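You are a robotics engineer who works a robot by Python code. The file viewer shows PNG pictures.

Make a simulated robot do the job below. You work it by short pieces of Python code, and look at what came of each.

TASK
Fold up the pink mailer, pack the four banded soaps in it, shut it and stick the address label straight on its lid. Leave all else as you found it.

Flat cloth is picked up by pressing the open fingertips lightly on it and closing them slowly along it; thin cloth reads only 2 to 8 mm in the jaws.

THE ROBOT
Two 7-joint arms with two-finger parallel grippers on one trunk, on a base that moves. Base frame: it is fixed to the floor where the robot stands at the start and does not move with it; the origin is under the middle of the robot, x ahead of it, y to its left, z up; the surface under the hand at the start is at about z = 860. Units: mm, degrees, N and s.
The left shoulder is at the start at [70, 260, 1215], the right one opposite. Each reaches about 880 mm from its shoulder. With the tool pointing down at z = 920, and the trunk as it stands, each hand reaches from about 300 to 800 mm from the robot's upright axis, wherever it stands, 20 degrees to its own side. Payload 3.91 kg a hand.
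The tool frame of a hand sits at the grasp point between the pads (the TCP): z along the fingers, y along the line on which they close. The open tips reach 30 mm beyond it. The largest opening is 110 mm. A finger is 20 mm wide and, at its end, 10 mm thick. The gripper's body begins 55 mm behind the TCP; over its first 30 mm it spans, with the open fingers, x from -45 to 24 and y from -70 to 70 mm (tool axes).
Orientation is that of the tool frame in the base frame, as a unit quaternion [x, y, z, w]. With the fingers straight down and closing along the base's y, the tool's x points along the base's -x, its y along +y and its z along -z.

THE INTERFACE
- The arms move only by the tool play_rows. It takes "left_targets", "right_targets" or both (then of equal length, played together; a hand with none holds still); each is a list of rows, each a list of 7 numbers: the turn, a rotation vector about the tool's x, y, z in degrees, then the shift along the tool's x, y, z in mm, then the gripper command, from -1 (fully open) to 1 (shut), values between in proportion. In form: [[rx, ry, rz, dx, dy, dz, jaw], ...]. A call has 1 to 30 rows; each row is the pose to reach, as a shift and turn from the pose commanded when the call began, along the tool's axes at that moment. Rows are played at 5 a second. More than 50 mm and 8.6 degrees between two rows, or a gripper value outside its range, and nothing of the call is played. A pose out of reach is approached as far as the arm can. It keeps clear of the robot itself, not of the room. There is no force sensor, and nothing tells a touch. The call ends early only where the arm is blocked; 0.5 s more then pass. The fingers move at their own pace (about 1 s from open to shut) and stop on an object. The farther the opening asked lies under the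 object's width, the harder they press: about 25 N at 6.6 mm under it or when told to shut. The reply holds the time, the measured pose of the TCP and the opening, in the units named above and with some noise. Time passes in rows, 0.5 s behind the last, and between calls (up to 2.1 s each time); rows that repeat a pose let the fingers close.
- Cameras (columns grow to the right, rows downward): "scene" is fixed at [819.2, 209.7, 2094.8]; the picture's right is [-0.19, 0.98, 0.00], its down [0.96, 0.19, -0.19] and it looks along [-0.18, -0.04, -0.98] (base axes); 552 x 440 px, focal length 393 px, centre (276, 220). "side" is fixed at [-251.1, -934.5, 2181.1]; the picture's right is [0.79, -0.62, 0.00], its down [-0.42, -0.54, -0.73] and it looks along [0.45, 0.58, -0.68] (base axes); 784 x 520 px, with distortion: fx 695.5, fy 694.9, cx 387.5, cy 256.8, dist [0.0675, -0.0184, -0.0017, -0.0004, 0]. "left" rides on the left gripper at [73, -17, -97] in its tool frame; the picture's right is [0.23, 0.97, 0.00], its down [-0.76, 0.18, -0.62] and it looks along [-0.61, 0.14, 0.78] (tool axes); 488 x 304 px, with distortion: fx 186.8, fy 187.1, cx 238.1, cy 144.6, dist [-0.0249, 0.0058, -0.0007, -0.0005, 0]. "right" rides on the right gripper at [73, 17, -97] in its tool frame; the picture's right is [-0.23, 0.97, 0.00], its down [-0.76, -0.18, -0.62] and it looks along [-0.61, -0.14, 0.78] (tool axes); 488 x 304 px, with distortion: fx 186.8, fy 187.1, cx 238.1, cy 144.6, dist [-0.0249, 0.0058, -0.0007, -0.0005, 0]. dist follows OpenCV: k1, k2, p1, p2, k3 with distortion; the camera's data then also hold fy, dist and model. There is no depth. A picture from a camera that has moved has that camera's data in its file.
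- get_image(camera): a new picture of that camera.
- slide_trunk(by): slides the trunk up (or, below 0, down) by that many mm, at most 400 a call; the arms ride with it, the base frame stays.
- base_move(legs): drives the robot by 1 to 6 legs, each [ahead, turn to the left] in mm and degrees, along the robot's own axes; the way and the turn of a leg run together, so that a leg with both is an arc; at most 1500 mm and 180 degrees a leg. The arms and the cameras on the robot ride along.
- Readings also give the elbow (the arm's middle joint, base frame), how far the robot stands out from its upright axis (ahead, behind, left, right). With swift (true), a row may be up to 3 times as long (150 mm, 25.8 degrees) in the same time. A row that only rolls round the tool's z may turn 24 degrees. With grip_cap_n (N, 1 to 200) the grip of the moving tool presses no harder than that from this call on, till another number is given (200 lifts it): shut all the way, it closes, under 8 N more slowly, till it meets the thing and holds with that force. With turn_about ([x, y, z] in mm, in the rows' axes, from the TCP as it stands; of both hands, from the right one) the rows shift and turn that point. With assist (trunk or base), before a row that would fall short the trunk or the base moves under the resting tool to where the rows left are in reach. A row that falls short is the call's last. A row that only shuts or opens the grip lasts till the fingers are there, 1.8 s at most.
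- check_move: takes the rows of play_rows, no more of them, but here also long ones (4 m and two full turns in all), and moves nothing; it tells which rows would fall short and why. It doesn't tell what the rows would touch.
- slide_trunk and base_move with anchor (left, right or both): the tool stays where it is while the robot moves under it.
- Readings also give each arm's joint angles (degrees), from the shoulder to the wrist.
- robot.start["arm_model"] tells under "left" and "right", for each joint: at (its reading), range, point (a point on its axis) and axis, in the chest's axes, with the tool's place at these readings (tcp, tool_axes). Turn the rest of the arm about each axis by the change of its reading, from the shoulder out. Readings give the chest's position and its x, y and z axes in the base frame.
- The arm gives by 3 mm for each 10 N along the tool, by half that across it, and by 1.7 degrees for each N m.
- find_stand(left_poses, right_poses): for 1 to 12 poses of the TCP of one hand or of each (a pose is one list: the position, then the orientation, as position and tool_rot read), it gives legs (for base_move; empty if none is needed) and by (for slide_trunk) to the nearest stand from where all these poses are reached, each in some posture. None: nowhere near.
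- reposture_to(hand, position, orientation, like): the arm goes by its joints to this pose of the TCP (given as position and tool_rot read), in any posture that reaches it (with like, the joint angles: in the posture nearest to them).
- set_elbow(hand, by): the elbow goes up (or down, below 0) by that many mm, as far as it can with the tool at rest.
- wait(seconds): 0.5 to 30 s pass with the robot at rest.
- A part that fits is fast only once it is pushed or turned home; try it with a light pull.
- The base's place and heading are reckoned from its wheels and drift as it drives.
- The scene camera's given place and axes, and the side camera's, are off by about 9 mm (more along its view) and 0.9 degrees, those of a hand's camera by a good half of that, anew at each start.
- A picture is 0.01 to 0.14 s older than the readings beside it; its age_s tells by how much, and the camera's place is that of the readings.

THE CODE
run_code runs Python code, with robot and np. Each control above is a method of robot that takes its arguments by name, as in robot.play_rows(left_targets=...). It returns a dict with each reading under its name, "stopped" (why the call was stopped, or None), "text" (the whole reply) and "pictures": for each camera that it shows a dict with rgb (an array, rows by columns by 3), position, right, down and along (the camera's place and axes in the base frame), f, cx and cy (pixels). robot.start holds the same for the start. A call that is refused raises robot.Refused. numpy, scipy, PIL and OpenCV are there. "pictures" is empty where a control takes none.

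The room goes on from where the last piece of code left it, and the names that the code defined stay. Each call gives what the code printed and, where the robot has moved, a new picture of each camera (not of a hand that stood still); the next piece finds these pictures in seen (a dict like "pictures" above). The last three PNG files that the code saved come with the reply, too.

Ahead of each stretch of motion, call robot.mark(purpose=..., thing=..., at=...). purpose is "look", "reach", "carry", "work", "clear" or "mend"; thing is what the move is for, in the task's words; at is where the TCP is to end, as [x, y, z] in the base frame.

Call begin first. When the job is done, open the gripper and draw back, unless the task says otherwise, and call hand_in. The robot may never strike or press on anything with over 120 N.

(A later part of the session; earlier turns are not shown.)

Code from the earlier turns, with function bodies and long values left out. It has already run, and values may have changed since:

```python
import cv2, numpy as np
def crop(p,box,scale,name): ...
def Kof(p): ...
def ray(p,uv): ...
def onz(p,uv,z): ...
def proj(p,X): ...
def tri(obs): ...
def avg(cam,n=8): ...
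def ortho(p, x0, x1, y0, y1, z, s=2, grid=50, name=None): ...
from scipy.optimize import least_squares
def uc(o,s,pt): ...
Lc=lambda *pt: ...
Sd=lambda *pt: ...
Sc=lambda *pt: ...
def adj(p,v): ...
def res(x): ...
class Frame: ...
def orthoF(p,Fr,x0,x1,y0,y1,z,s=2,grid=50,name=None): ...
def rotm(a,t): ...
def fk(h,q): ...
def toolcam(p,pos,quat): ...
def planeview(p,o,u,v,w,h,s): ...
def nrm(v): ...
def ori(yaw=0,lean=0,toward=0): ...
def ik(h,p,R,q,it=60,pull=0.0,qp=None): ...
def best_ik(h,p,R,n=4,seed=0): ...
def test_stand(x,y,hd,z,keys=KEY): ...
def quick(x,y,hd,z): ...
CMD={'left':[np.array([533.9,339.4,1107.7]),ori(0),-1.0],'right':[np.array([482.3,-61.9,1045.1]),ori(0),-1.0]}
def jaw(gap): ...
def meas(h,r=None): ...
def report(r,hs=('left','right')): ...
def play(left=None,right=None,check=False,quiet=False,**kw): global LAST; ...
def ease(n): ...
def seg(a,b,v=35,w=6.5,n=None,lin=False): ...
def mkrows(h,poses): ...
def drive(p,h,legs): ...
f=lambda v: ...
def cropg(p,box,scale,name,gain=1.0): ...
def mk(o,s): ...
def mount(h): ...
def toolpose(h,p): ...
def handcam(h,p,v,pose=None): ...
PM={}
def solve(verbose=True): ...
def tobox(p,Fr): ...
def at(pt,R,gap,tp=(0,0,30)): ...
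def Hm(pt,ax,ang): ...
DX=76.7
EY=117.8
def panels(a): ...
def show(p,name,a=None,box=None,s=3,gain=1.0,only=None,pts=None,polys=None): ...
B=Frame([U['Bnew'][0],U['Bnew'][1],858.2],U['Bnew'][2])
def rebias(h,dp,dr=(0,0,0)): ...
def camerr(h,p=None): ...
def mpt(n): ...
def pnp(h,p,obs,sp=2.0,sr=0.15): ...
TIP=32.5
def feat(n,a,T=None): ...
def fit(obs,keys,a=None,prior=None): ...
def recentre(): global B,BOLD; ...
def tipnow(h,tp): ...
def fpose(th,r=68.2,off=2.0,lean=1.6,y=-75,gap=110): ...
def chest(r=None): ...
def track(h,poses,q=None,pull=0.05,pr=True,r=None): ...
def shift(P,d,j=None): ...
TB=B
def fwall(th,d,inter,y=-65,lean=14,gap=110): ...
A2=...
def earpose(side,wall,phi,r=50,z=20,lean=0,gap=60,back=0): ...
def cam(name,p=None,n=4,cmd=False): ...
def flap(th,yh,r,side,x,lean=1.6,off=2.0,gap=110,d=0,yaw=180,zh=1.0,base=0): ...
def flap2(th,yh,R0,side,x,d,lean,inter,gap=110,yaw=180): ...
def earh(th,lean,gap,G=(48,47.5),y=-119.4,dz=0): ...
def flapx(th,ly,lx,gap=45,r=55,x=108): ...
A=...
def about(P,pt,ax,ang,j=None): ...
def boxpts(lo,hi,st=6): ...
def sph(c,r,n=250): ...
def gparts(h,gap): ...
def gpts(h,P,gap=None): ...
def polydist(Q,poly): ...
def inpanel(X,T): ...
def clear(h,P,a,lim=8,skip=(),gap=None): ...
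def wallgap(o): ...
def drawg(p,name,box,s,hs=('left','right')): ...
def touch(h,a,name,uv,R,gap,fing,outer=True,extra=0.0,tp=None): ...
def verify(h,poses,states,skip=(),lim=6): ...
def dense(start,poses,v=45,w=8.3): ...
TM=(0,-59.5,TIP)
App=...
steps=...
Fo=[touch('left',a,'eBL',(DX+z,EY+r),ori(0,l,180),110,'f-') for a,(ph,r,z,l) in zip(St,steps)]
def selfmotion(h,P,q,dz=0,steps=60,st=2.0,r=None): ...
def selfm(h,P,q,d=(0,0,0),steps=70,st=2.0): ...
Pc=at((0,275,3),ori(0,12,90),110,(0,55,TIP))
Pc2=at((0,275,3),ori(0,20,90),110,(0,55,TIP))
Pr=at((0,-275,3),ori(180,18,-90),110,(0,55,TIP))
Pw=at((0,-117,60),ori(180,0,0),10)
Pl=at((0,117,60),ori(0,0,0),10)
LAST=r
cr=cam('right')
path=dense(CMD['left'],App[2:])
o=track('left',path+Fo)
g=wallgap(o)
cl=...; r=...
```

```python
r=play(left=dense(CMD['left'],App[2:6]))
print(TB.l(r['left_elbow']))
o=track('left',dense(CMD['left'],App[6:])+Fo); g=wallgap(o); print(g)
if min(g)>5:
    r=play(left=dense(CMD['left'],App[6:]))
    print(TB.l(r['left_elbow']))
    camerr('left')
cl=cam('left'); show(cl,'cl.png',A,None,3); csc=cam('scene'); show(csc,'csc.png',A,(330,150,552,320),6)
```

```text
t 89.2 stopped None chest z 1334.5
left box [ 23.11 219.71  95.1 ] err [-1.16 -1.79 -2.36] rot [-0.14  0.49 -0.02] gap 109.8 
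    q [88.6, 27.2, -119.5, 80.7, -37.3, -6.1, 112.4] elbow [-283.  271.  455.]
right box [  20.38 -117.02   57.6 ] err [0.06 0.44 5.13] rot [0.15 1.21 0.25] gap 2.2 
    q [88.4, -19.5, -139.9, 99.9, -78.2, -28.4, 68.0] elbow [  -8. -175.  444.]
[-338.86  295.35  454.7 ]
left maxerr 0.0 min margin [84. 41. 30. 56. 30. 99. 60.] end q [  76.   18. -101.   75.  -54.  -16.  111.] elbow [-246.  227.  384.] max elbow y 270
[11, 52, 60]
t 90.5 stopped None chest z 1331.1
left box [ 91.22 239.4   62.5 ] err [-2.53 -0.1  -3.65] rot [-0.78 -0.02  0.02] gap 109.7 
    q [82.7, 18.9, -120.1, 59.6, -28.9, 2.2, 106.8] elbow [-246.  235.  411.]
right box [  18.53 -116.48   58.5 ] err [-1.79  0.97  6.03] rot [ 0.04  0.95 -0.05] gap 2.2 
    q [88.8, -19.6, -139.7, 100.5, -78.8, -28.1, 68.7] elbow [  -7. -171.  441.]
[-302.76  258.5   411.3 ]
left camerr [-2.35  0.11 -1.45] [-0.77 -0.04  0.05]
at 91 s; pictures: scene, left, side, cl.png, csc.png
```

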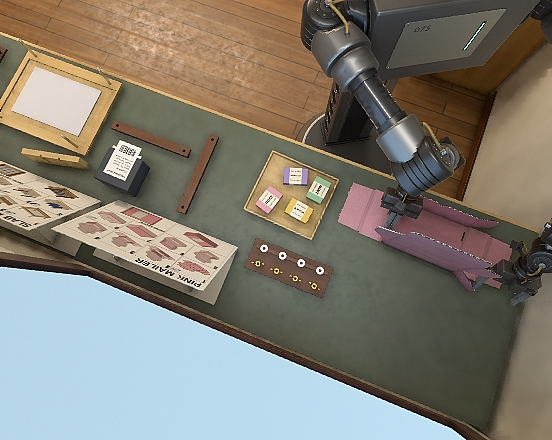

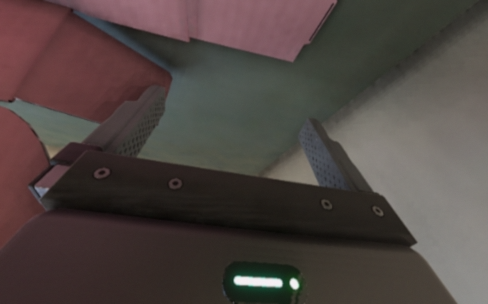

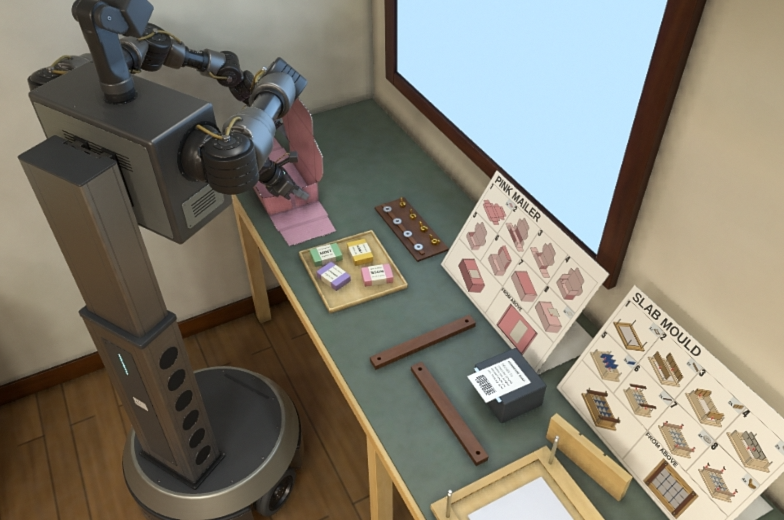

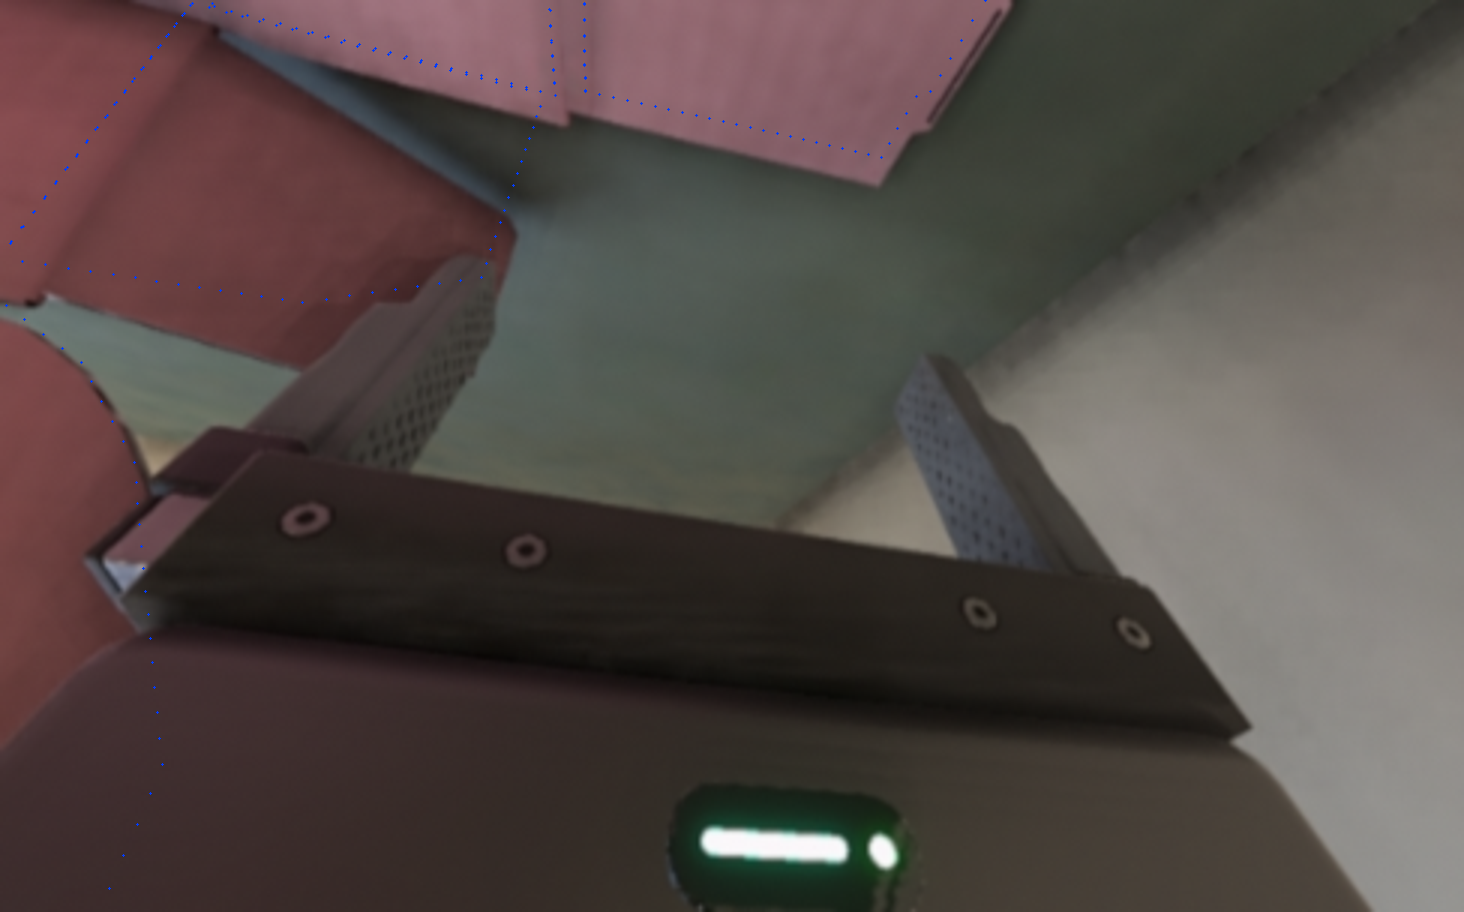

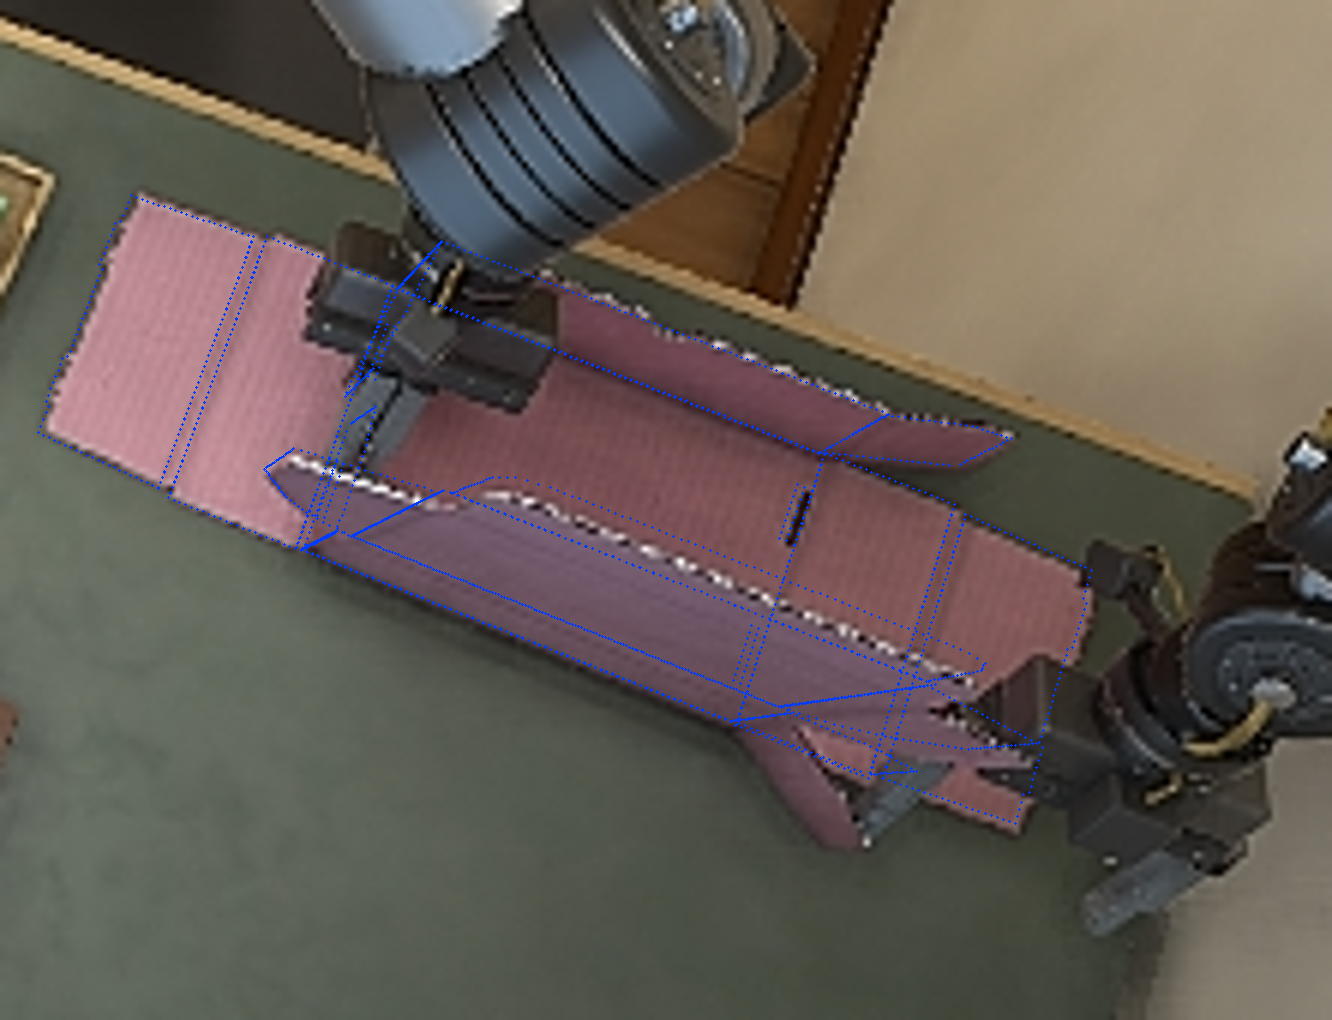

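```python
cr=cam('right'); 
S6=mk((330,150),6); F3=mk((0,0),3)
obs=[(cl,{('oL',77.3,191.8):F3(568,126),('iL',70.8,267.8):F3(880,186),('eBL',145,EY+1):F3(48,295),('eBL',142,163):F3(300,370),('eBL',81,189):F3(513,226),('back',78,EY):F3(215,30)})]
A2=fit(obs,['x','y','yaw','eBL','back'],A,prior=np.array([5,5,2,60,3]))
show(cl,'cl.png',A2,None,3); show(cr,'cr.png',A2,None,3); show(csc,'csc.png',A2,(330,150,552,320),6)
print(clear('left',CMD['left'],A2,12))
```

```text
Traceback (most recent call last):
  File "code69", line 4, in <module>
    A2=fit(obs,['x','y','yaw','eBL','back'],A,prior=np.array([5,5,2,60,3]))
  File "code28", line 18, in fit
    o=least_squares(f,x0); print({k:round(v,1) for k,v in zip(keys,o.x)},'res',np.round(o.fun[:-len(keys)],1))
  File "code28", line 16, in f
    return np.concatenate([(proj(p,[feat(n,b,T) for n in d])-np.array(list(d.values()))).ravel() for p,d in obs]+[(x-x0)/(prior or 60)])
                                                                                                                          ^^^^^^^^^^^
ValueError: The truth value of an array with more than one element is ambiguous. Use a.any() or a.all()
at 91 s; pictures: none, as the robot has not moved
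```

```python
def fit(obs,keys,a=None,prior=60):
    a=dict(a or A); prior=np.array(prior,float)
    def f(x):
        b={**a,**dict(zip(keys,x))}; T=panels(b)[0]
        return np.concatenate([(proj(p,[feat(n,b,T) for n in d])-np.array(list(d.values()))).ravel() for p,d in obs]+[(x-x0)/prior])
    x0=np.array([a.get(k,0) for k in keys],float)
    o=least_squares(f,x0); print({k:round(float(v),1) for k,v in zip(keys,o.x)},'res',np.round(o.fun[:-len(keys)],1))
    return {**a,**dict(zip(keys,map(float,o.x)))}
A2=fit(obs,['x','y','yaw','eBL','back'],A,prior=[5,5,2,60,3])
show(cl,'cl.png',A2,None,3); show(cr,'cr.png',A2,None,3); show(csc,'csc.png',A2,(330,150,552,320),6)
print(clear('left',CMD['left'],A2,12))
```

```text
{'x': 3.8, 'y': 1.9, 'yaw': -0.9, 'eBL': -36.2, 'back': 89.5} res [-3.  -1.8 -3.8 -1.  -1.2 -4.2 10.6  2.2 -2.4  2.4 -0.2 -0.8]
['body/dL:11', 'f-/eBL:5', 'f-/dL:11', 'c-/dL:7']
at 91 s; pictures: cl.png, cr.png, csc.png
```

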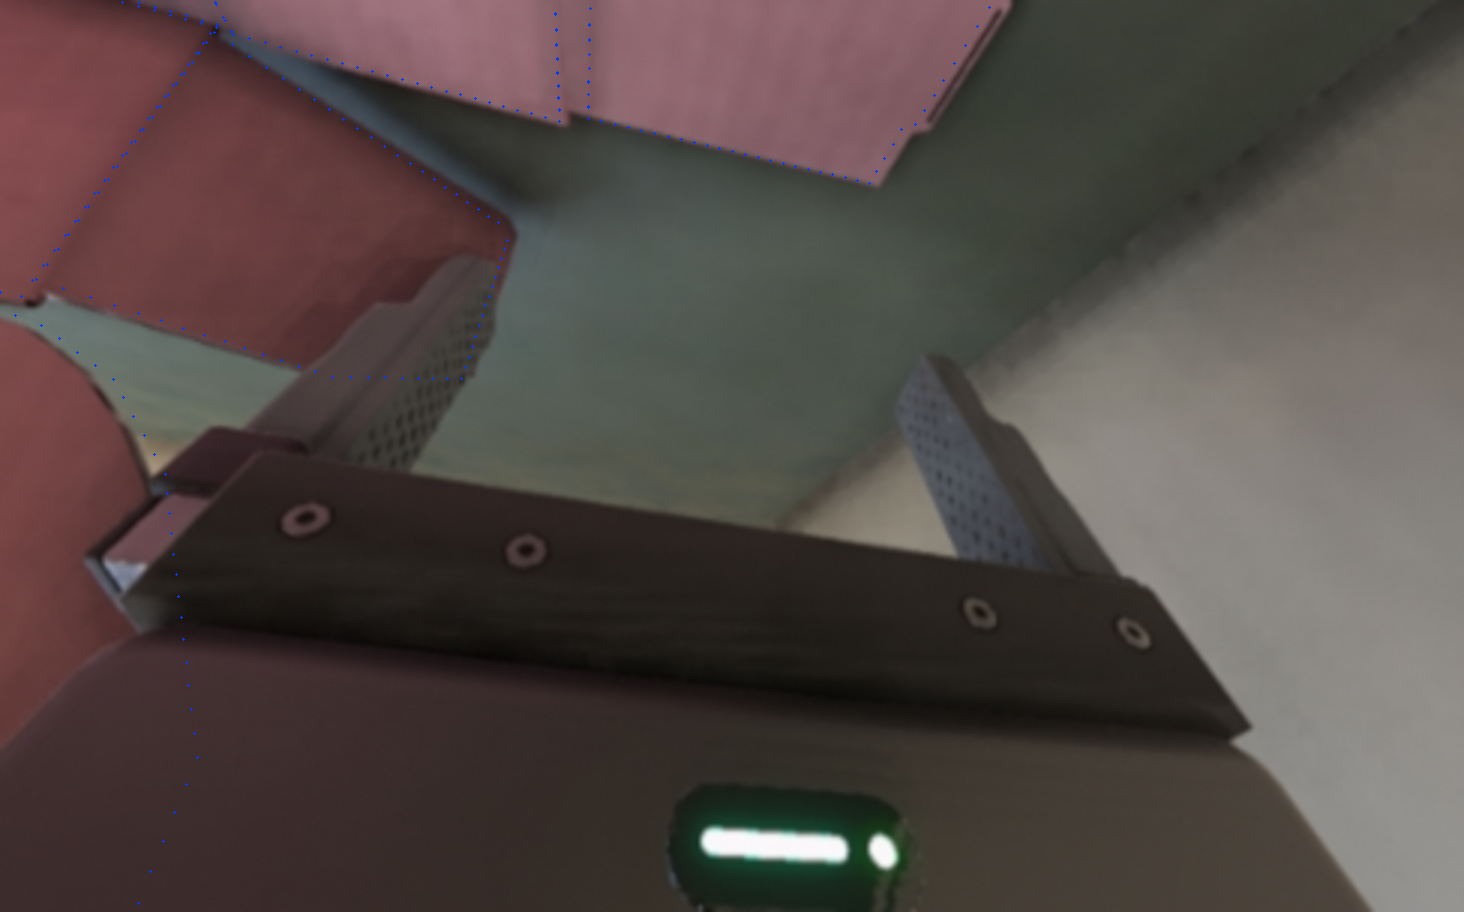

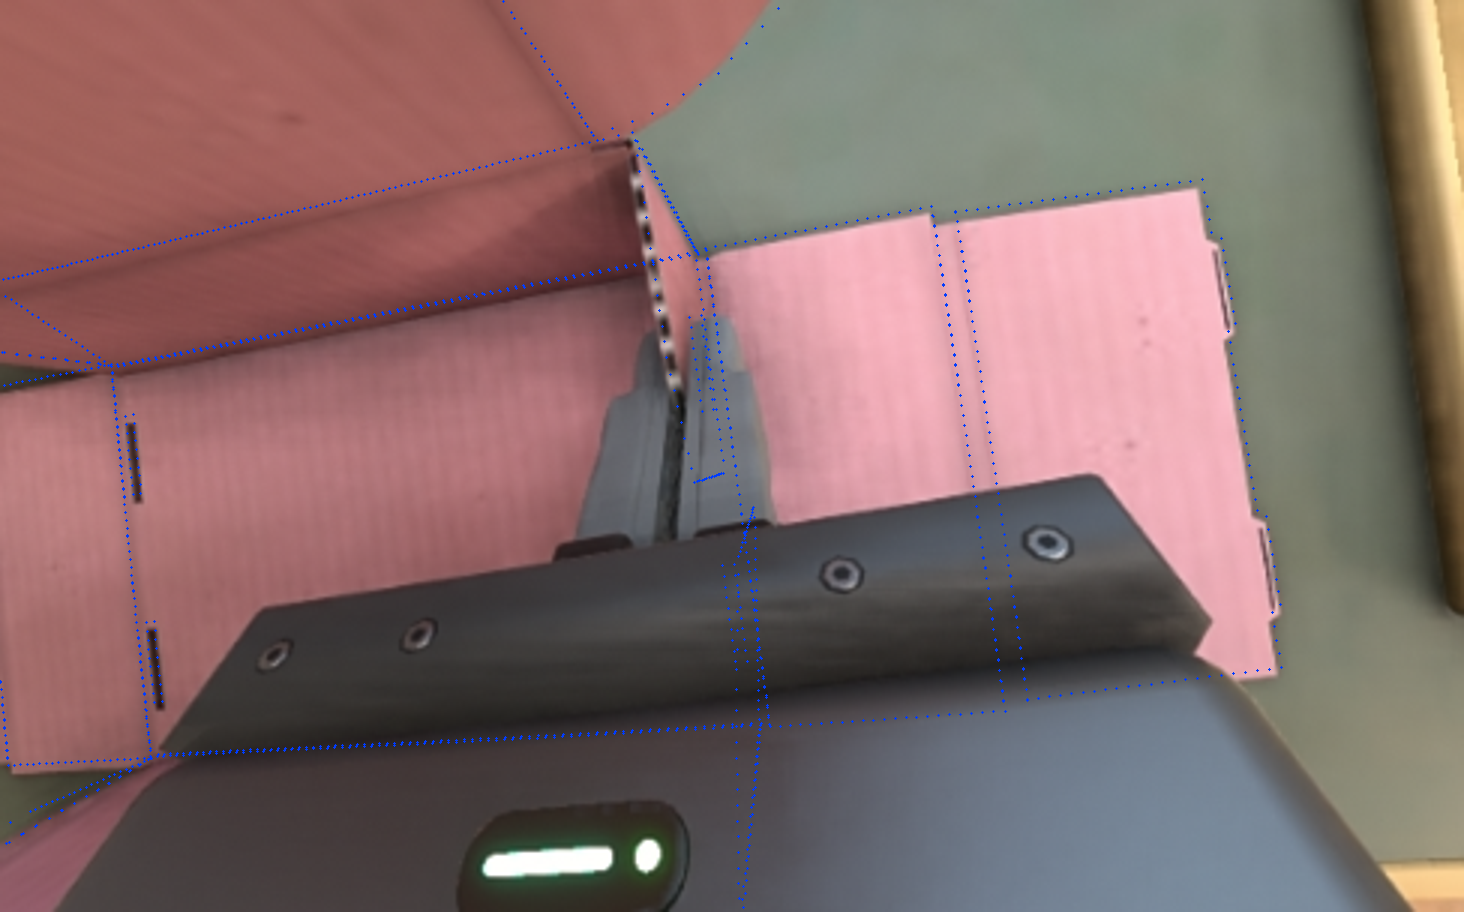

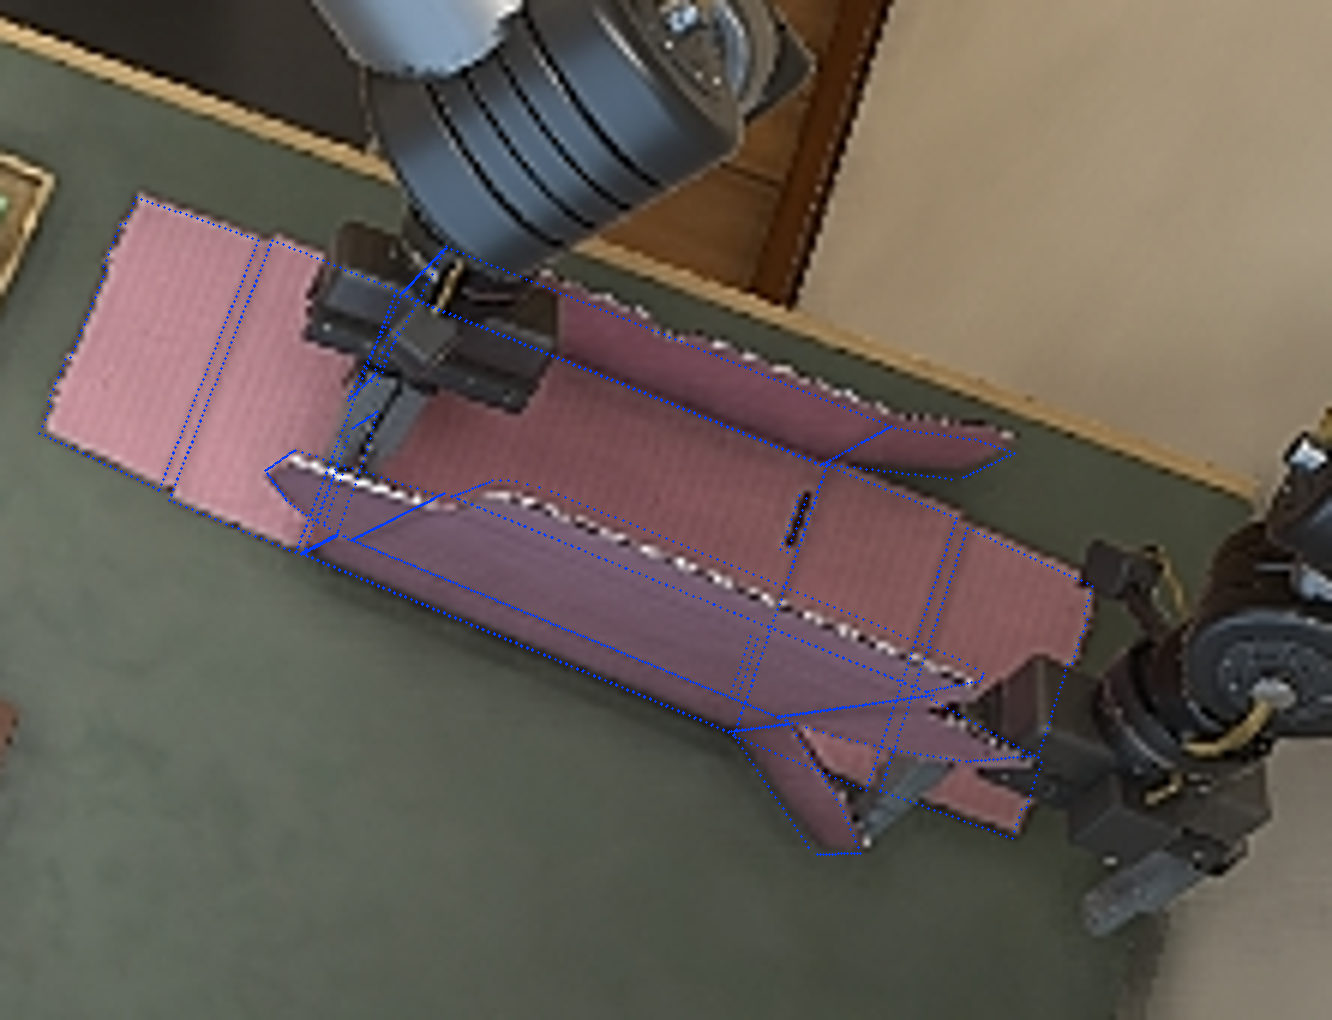

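```python
print(steps)
A.update(x=2.8,y=1.5,yaw=-1.2,eBL=-36,back=89.3); recentre()
ML=lambda pt,lean,gap=110,yaw=0: at(pt,ori(yaw,lean,180),gap,(0,-gap/2-4.5,TIP))
print(B.l(CMD['left'][0]+CMD['left'][1]@TM))
Rd=[ML((108,191,38),30),ML((110,201,37),31),ML((121,203,34),33),ML((124,194,32),34),ML((122,184,31),34)]
for P in Rd: print(clear('left',P,{**A,'eBL':-13},14))
stp=[(-10,33,66),(5,31,64),(20,29,62),(40,27,60),(60,25,58),(80,23,56),(100,21,54),(118,19,52),(134,19,52),(148,19,52),(160,19,52),(166,19,52)]
Fo=[];St=[]
for th,ln,rr in stp:
    a={**A,'eBL':th}; P=touch('left',a,'eBL',(DX+29,EY+rr),ori(0,ln,180),110,'f-'); Fo.append(P); St.append(a)
    print(th,np.round(B.l(P[0]+P[1]@TM)),clear('left',P,a,12))
```

```text
[(0, 60, 33, 30), (14, 58, 32, 29), (30, 56, 31, 27), (48, 53, 30, 25), (66, 51, 29, 23), (84, 50, 28, 21), (102, 50, 27, 20), (120, 50, 26, 19), (136, 50, 25, 19), (150, 50, 25, 19), (160, 50, 25, 19), (165, 50, 25, 19)]
[103.44 180.71  38.  ]
['f-/eBL:0', 'c-/dL:12']
['f-/eBL:6']
['f-/eBL:6']
['f-/eBL:2']
['f-/eBL:0', 'c-/dL:7']
-10 [123. 177.  29.] ['body/dL:8', 'f-/eBL:0', 'c-/dL:0']
5 [105. 184.  30.] ['f-/eBL:0']
20 [ 86. 187.  30.] ['f-/eBL:1']
40 [ 59. 181.  30.] ['f-/eBL:0']
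60 [ 37. 165.  30.] ['f-/eBL:0']
80 [ 24. 142.  31.] ['f-/eBL:0']
100 [ 22. 119.  31.] ['f-/eBL:0']
118 [ 26. 103.  31.] ['f-/eBL:0']
134 [31. 90. 31.] ['f-/eBL:0']
148 [39. 80. 30.] ['f-/eBL:0']
160 [48. 73. 30.] ['f-/eBL:0']
166 [53. 70. 30.] ['f-/eBL:0']
at 91 s; pictures: none, as the robot has not moved
```

```python
Rd=[ML((106,192,37),30),ML((111,204,35),30),ML((124,205,32),30),ML((131,197,30),30),ML((128,186,29),30)]
for P in Rd: print(clear('left',P,{**A,'eBL':-13},14))
o=track('left',Rd); print(wallgap(o))
robot.mark(purpose='mend',thing='back left ear of the pink mailer',at=[float(v) for v in Rd[-1][0]])
r=play(left=Rd); camerr('left')
cl=cam('left'); show(cl,'cl.png',{**A,'eBL':-13},None,3); csc=cam('scene'); show(csc,'csc.png',{**A,'eBL':-13},(330,150,552,320),6)
```

```text
['f-/eBL:0']
['f-/eBL:7']
['f-/eBL:9']
['f-/eBL:9']
['f-/eBL:6', 'c-/dL:9']
left maxerr 0.0 min margin [ 88.  36.  28.  40.  51. 105.  69.] end q [  78.   14. -113.   46.  -33.    6.   97.] elbow [-233.  202.  385.] max elbow y 227
[48, 43, 39]
t 92.0 stopped None chest z 1332.0
left box [108.58 244.98  55.5 ] err [-3.17 -0.52 -1.65] rot [-0.21  0.    0.42] gap 109.5 
    q [80.0, 13.2, -120.0, 46.7, -29.0, 8.5, 103.4] elbow [-228.  202.  392.]
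right box [  20.61 -119.64   58.6 ] err [ 0.61 -1.07  6.13] rot [ 0.04  0.84 -0.05] gap 2.2 
    q [88.7, -19.6, -139.8, 100.3, -78.8, -28.1, 68.6] elbow [  -9. -174.  442.]
left camerr [-1.42  0.36 -2.01] [-0.3   0.06  0.39]
at 92 s; pictures: scene, left, side, cl.png, csc.png
```

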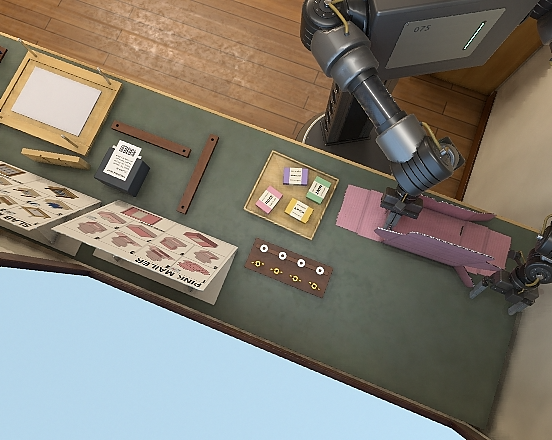

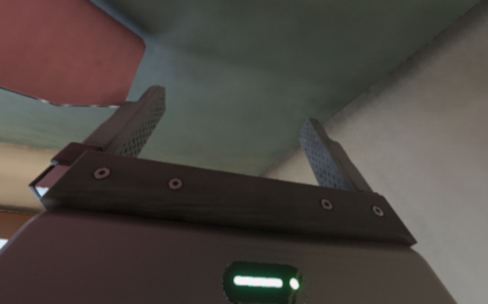

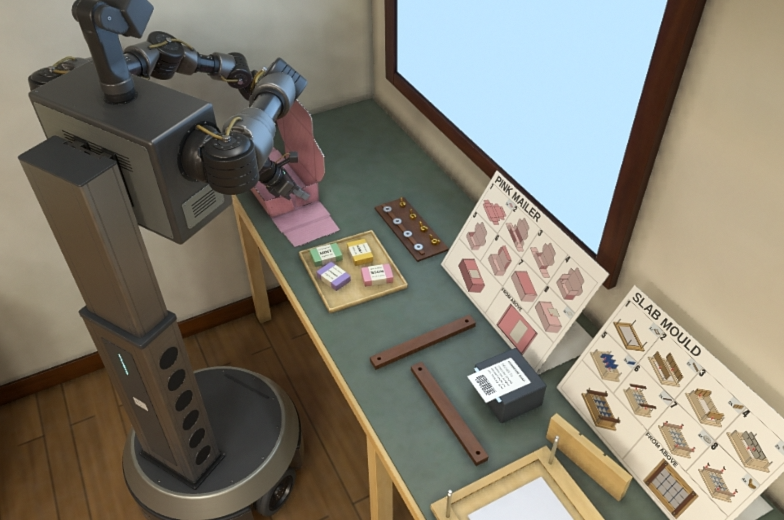

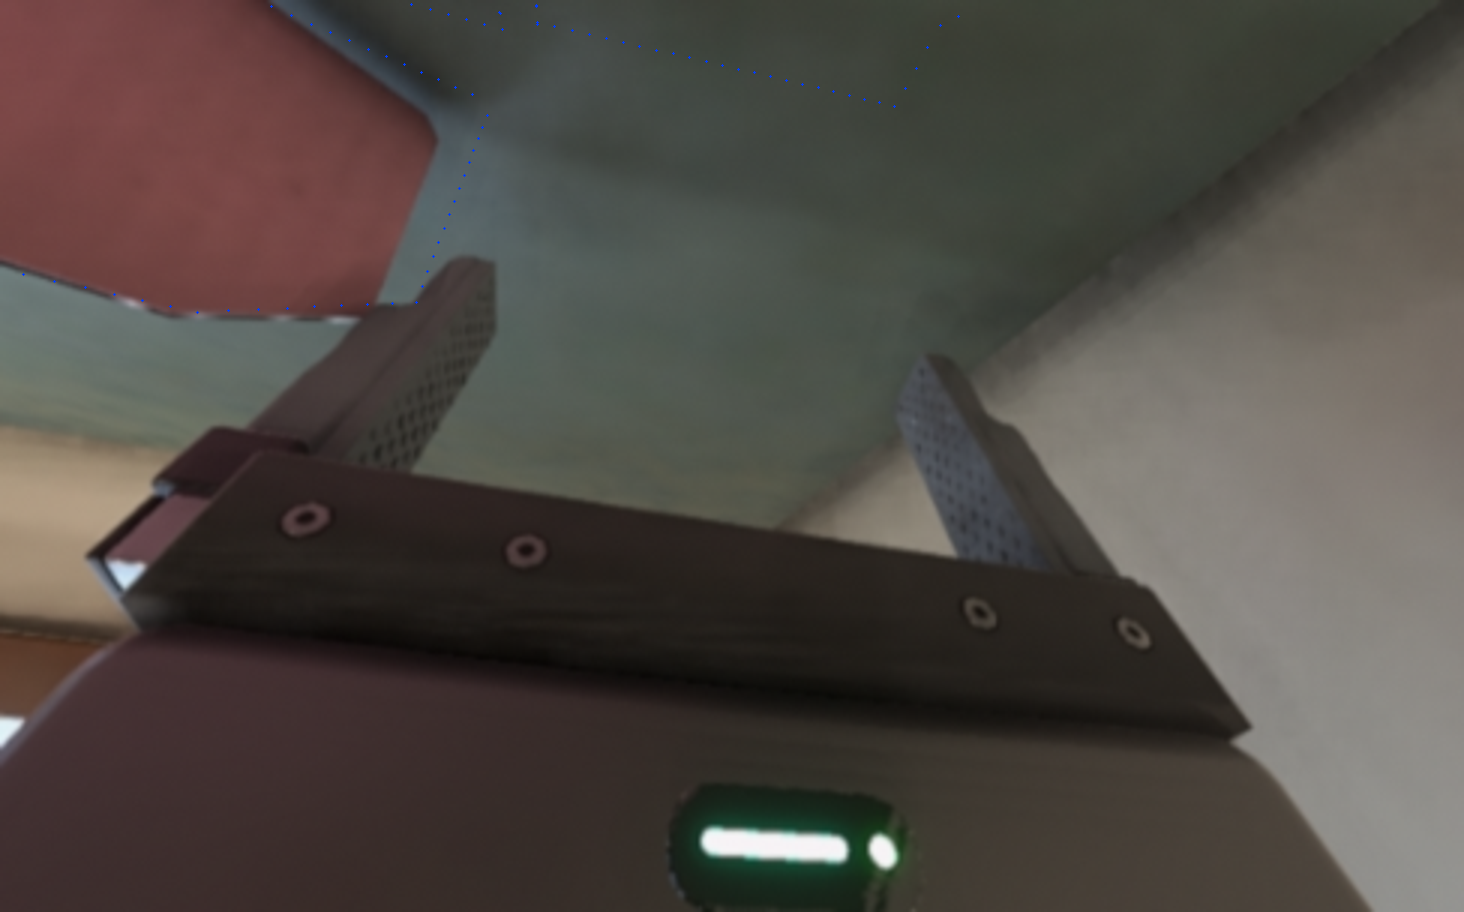

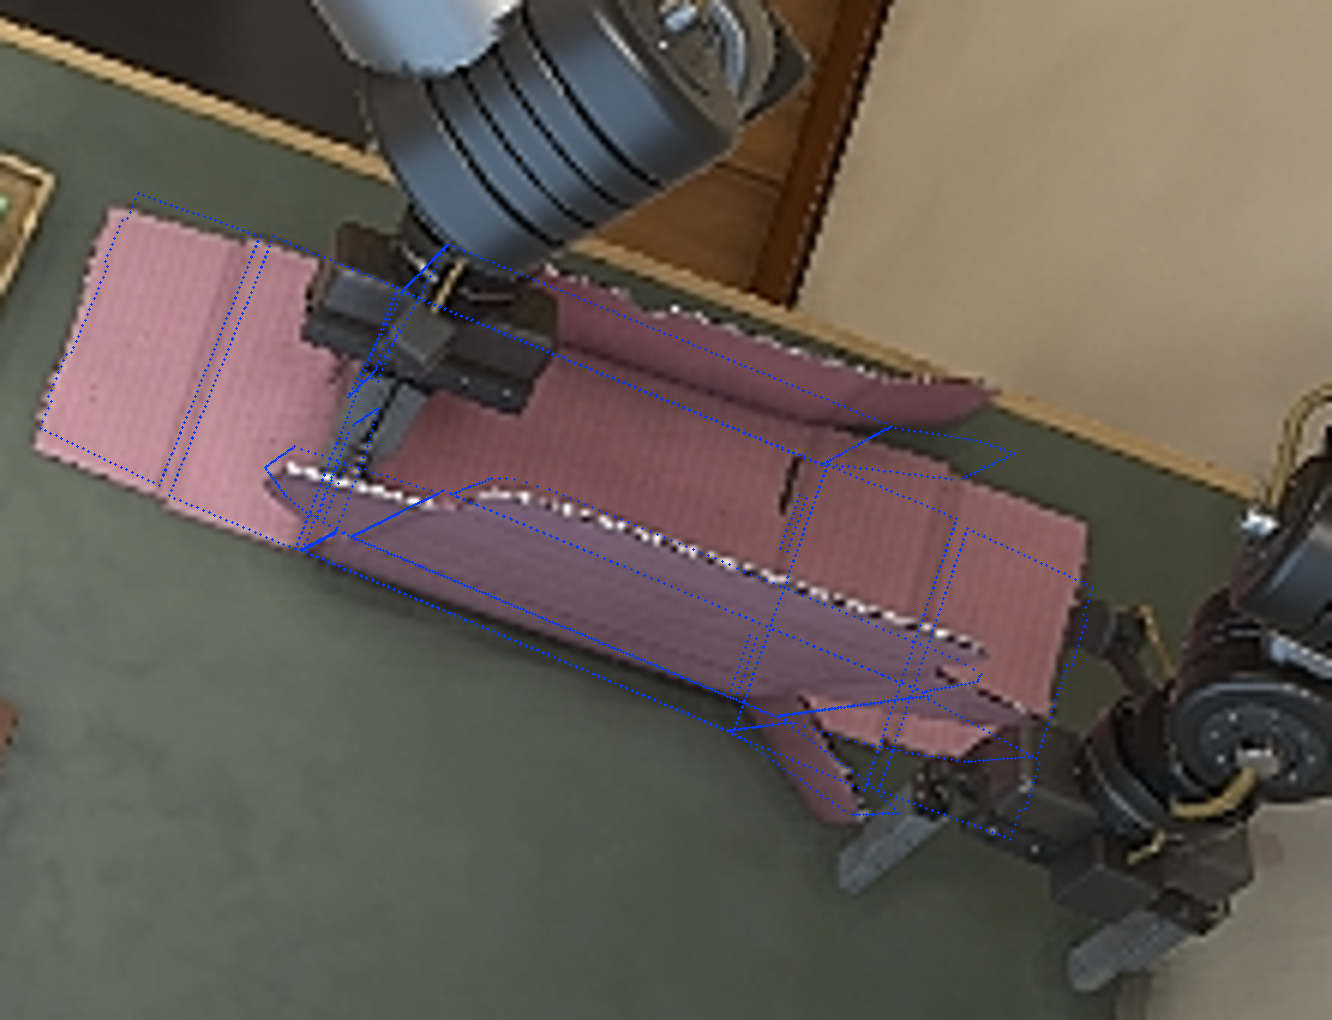

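```python
cr=cam('right')
obs=[(cl,{('eBL',142,163):F3(172,318),('eBL',81,188):F3(432,128),('eBL',129.4,190):F3(372,318)}),
     (csc,{'iRB':S6(36,447),'iRF':S6(112,208),'iLF':S6(1087,524),('oL',-77.3,191.8):S6(948,464),('iL',70.8,267.8):S6(1036,772)})]
print(list(PM))
obs[1]=(csc,{('iR',70.8,-267.8):S6(36,447),('iR',-70.8,-267.8):S6(112,208),('iL',-70.8,267.8):S6(1087,524),('oL',-77.3,191.8):S6(948,464)})
A2=fit(obs,['x','y','yaw','eBL'],A)
show(cl,'cl.png',A2,None,3); show(cr,'cr.png',A2,None,3); show(csc,'csc.png',A2,(330,150,552,320),6)
print(clear('left',CMD['left'],A2,12))
```

```text
['sRF', 'bRF', 'iRF', 'sRB', 'bRB', 'iRB', 'fR', 'earRB', 'hR', 'dR', 'd2R', 'lidRF', 'sLF', 'bLF', 'iLF', 'sLB', 'bLB', 'iLB', 'fL', 'earLB', 'hL', 'dL', 'd2L', 'lidLF', 'notch']
{'x': -6.6, 'y': -3.3, 'yaw': 4.5, 'eBL': -42.6} res [-3.  -3.1  2.7  2.9  1.   2.2 -0.2  1.2  0.3  0.5  0.5  1.3  0.4  1.6]
['f-/eBL:0']
at 92 s; pictures: cl.png, cr.png, csc.png
```

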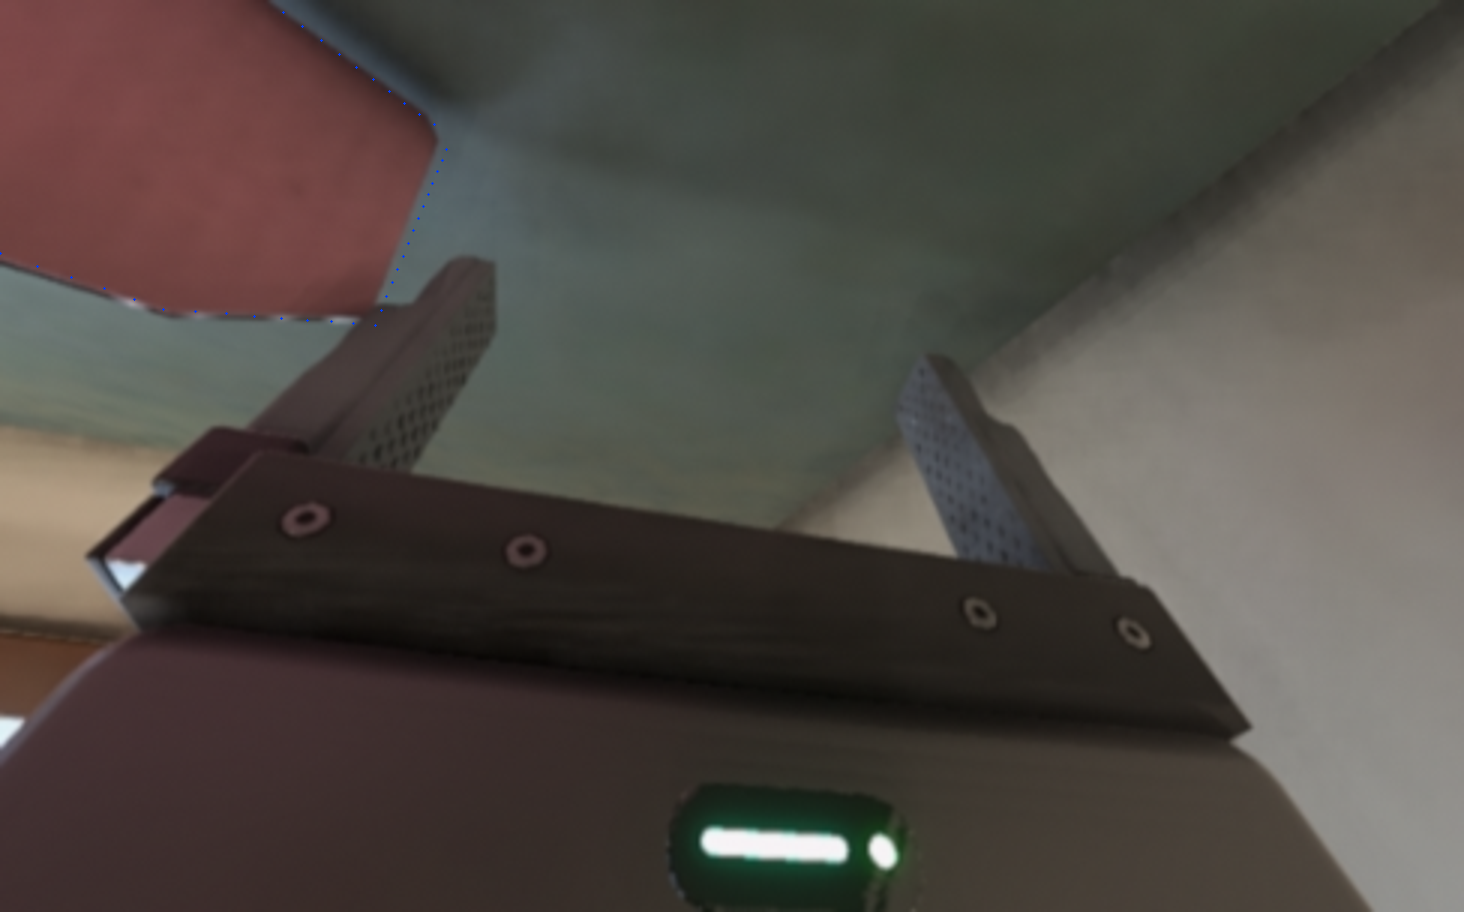

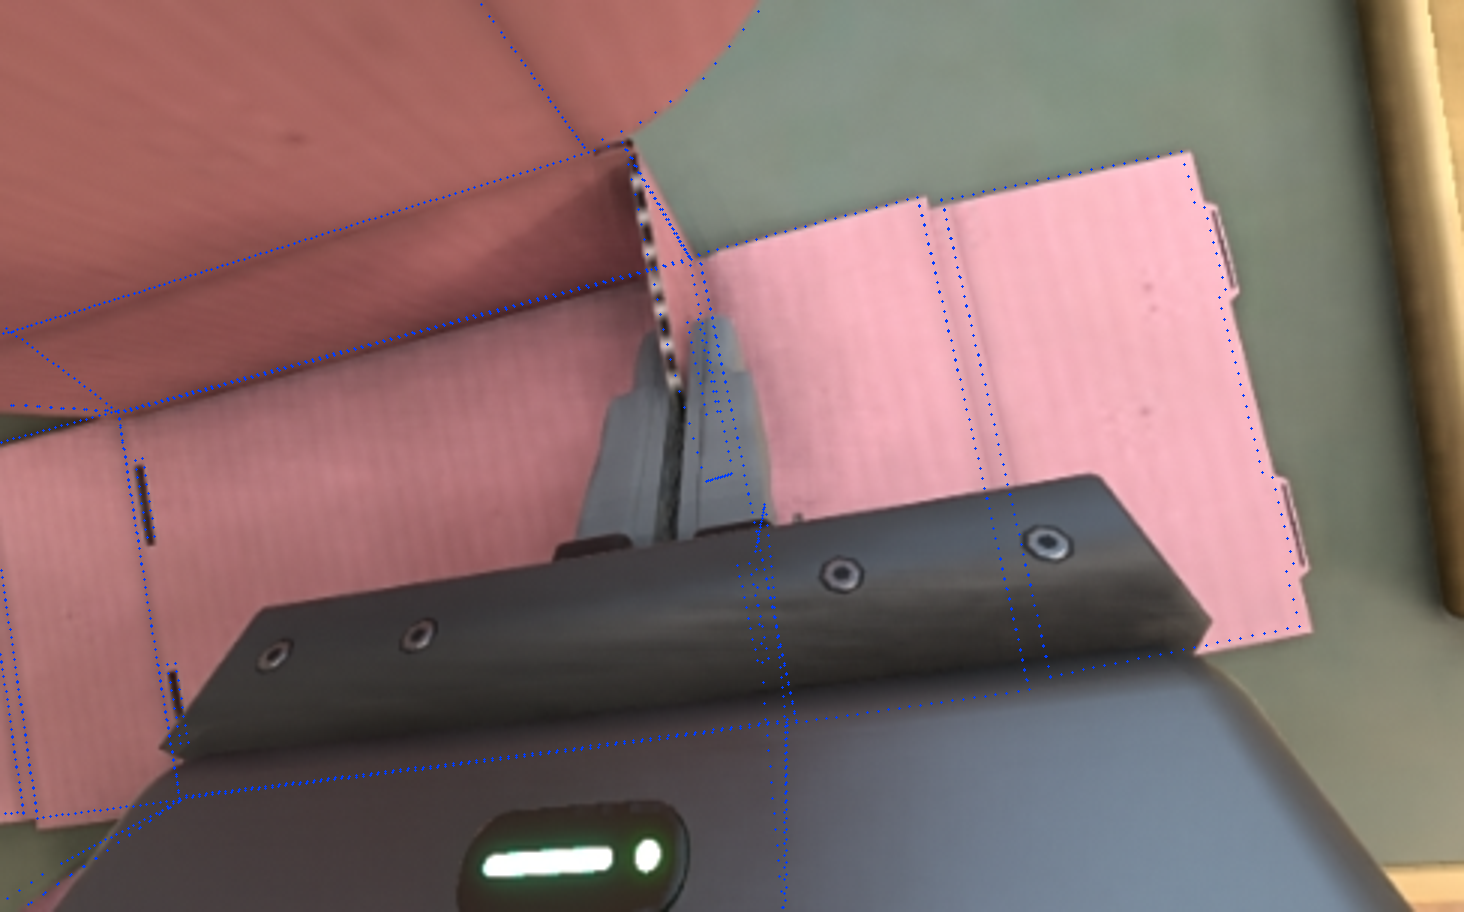

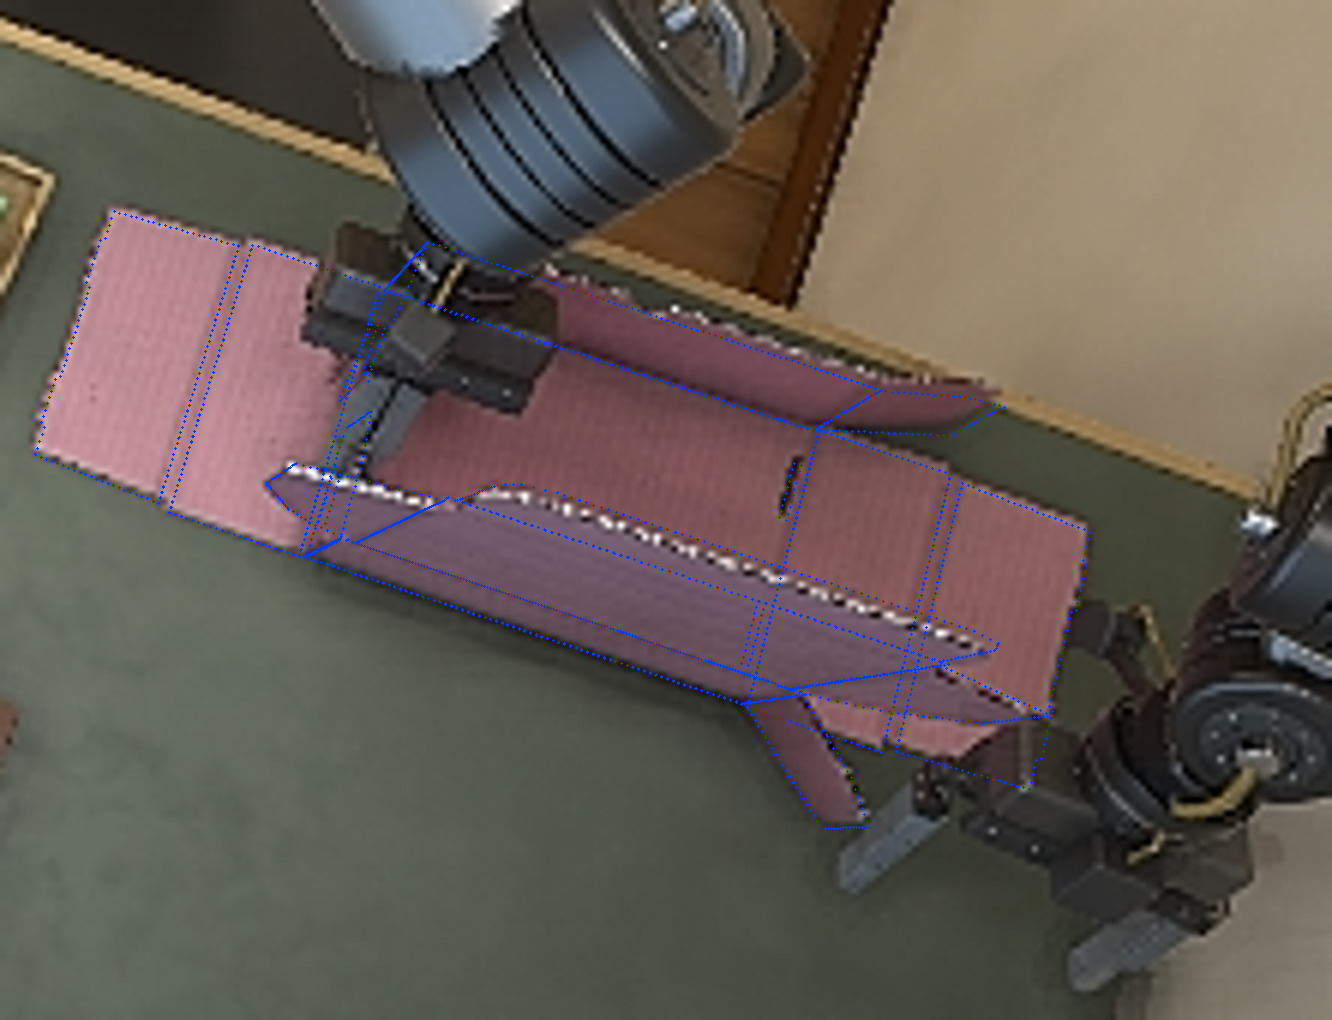

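```python
A.update(x=-6.8,y=-3.8,yaw=4.5,eBL=-42,eBR=94); recentre()
print(B.l(CMD['left'][0]+CMD['left'][1]@TM), TB.l(B.w([0,0,0])), B.ang-TB.ang)
def oriL(lx,ly,yaw=0):  # lean lx toward the robot, ly toward +y
    return rotm([1,0,0],np.radians(-ly))@ori(yaw,lx,180)
ML=lambda pt,lx,ly=0,gap=110,yaw=0: at(pt,oriL(lx,ly,yaw),gap,(0,-gap/2-4.5,TIP))
Rd=[ML((148,186,29),27),ML((152,196,28),22),ML((160,194,26),18),ML((163,180,25),16),ML((157,170,25),16,2)]
for P in Rd: print(clear('left',P,{**A,'eBL':-40},14),clear('left',P,{**A,'eBL':-22},14))
stp=[(-30,16,3,58),(-15,16,5,60),(0,16,6,61),(15,16,6,61),(32,16,5,60),(50,16,3,58),(68,16,1,56),(86,16,0,54),(104,16,0,52),(120,17,0,52),(135,18,0,52),(148,19,0,52),(159,19,0,52),(166,19,0,52)]
Fo=[];St=[]
for th,lx,ly,rr in stp:
    a={**A,'eBL':th}; P=touch('left',a,'eBL',(DX+25,EY+rr),oriL(lx,ly),110,'f-'); Fo.append(P); St.append(a)
    print(th,np.round(B.l(P[0]+P[1]@TM)),clear('left',P,a,12))
o=track('left',dense(CMD['left'],Rd+Fo)); print(wallgap(o))
```

```text
[149.28 178.64  29.  ] [-66.45  15.84   0.  ] 2.011551538809515
['f-/eBL:3'] []
[] []
[] []
[] []
['f-/eBL:13'] []
-30 [127. 156.  25.] ['body/dL:0', 'f-/eBL:0', 'c-/dL:6']
-15 [115. 170.  26.] ['body/dL:10', 'f-/eBL:0', 'c-/dL:1']
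0 [100. 179.  26.] ['f-/eBL:0', 'c-/dL:9']
15 [ 83. 183.  26.] ['f-/eBL:0']
32 [ 64. 180.  26.] ['f-/eBL:0']
50 [ 46. 171.  26.] ['f-/eBL:0']
68 [ 32. 155.  27.] ['f-/eBL:0']
86 [ 24. 134.  27.] ['f-/eBL:0']
104 [ 24. 116.  27.] ['f-/eBL:0']
120 [ 27. 101.  27.] ['f-/eBL:0']
135 [32. 89. 27.] ['f-/eBL:0']
148 [39. 80. 26.] ['f-/eBL:0']
159 [47. 74. 26.] ['f-/eBL:0']
166 [53. 70. 26.] ['f-/eBL:0']
left maxerr 201.8 min margin [85. 10.  0.  0. 31. 59. 45.] end q [  79.   19. -106.   79.  -53.  -16.  119.] elbow [-229.  247.  396.] max elbow y 273
[25, 53, 41]
at 92 s; pictures: none, as the robot has not moved
```

```python
Rd=[ML((151,189,29),31),ML((154,190,28),32),ML((153,182,27),32)]
for P in Rd: print(clear('left',P,{**A,'eBL':-38},14),clear('left',P,{**A,'eBL':-22},14))
o=track('left',Rd); print(wallgap(o))
if max(x[1] for x in o)<1:
    robot.mark(purpose='mend',thing='back left ear of the pink mailer',at=[float(v) for v in Rd[-1][0]])
    r=play(left=Rd); camerr('left')
    cl=cam('left'); show(cl,'cl.png',{**A,'eBL':-25},None,3); csc=cam('scene'); show(csc,'csc.png',{**A,'eBL':-25},(330,150,552,320),6)
```

```text
['f-/eBL:5'] []
['f-/eBL:7'] []
['body/dL:13', 'f-/eBL:2'] ['body/dL:13']
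left maxerr 0.0 min margin [ 91.  38.  30.  45.  53. 111.  68.] end q [  78.   15. -113.   49.  -31.    2.  102.] elbow [-216.  228.  384.] max elbow y 228
[68, 58, 56]
t 93.0 stopped None chest z 1332.0
left box [133.17 240.68  52.9 ] err [-2.6  -0.82 -1.66] rot [-0.03  0.11  0.22] gap 110.1 
    q [79.3, 15.3, -117.8, 50.8, -28.2, 2.2, 106.2] elbow [-218.  231.  389.]
right box [  18.25 -117.73   58.6 ] err [ 0.54 -1.22  6.13] rot [0.07 0.83 0.06] gap 2.2 
    q [88.7, -19.6, -139.8, 100.3, -78.7, -28.1, 68.6] elbow [ -16. -169.  442.]
left camerr [-2.28 -0.53 -1.99] [-0.04 -0.01  0.15]
at 93 s; pictures: scene, left, side, cl.png, csc.png
```

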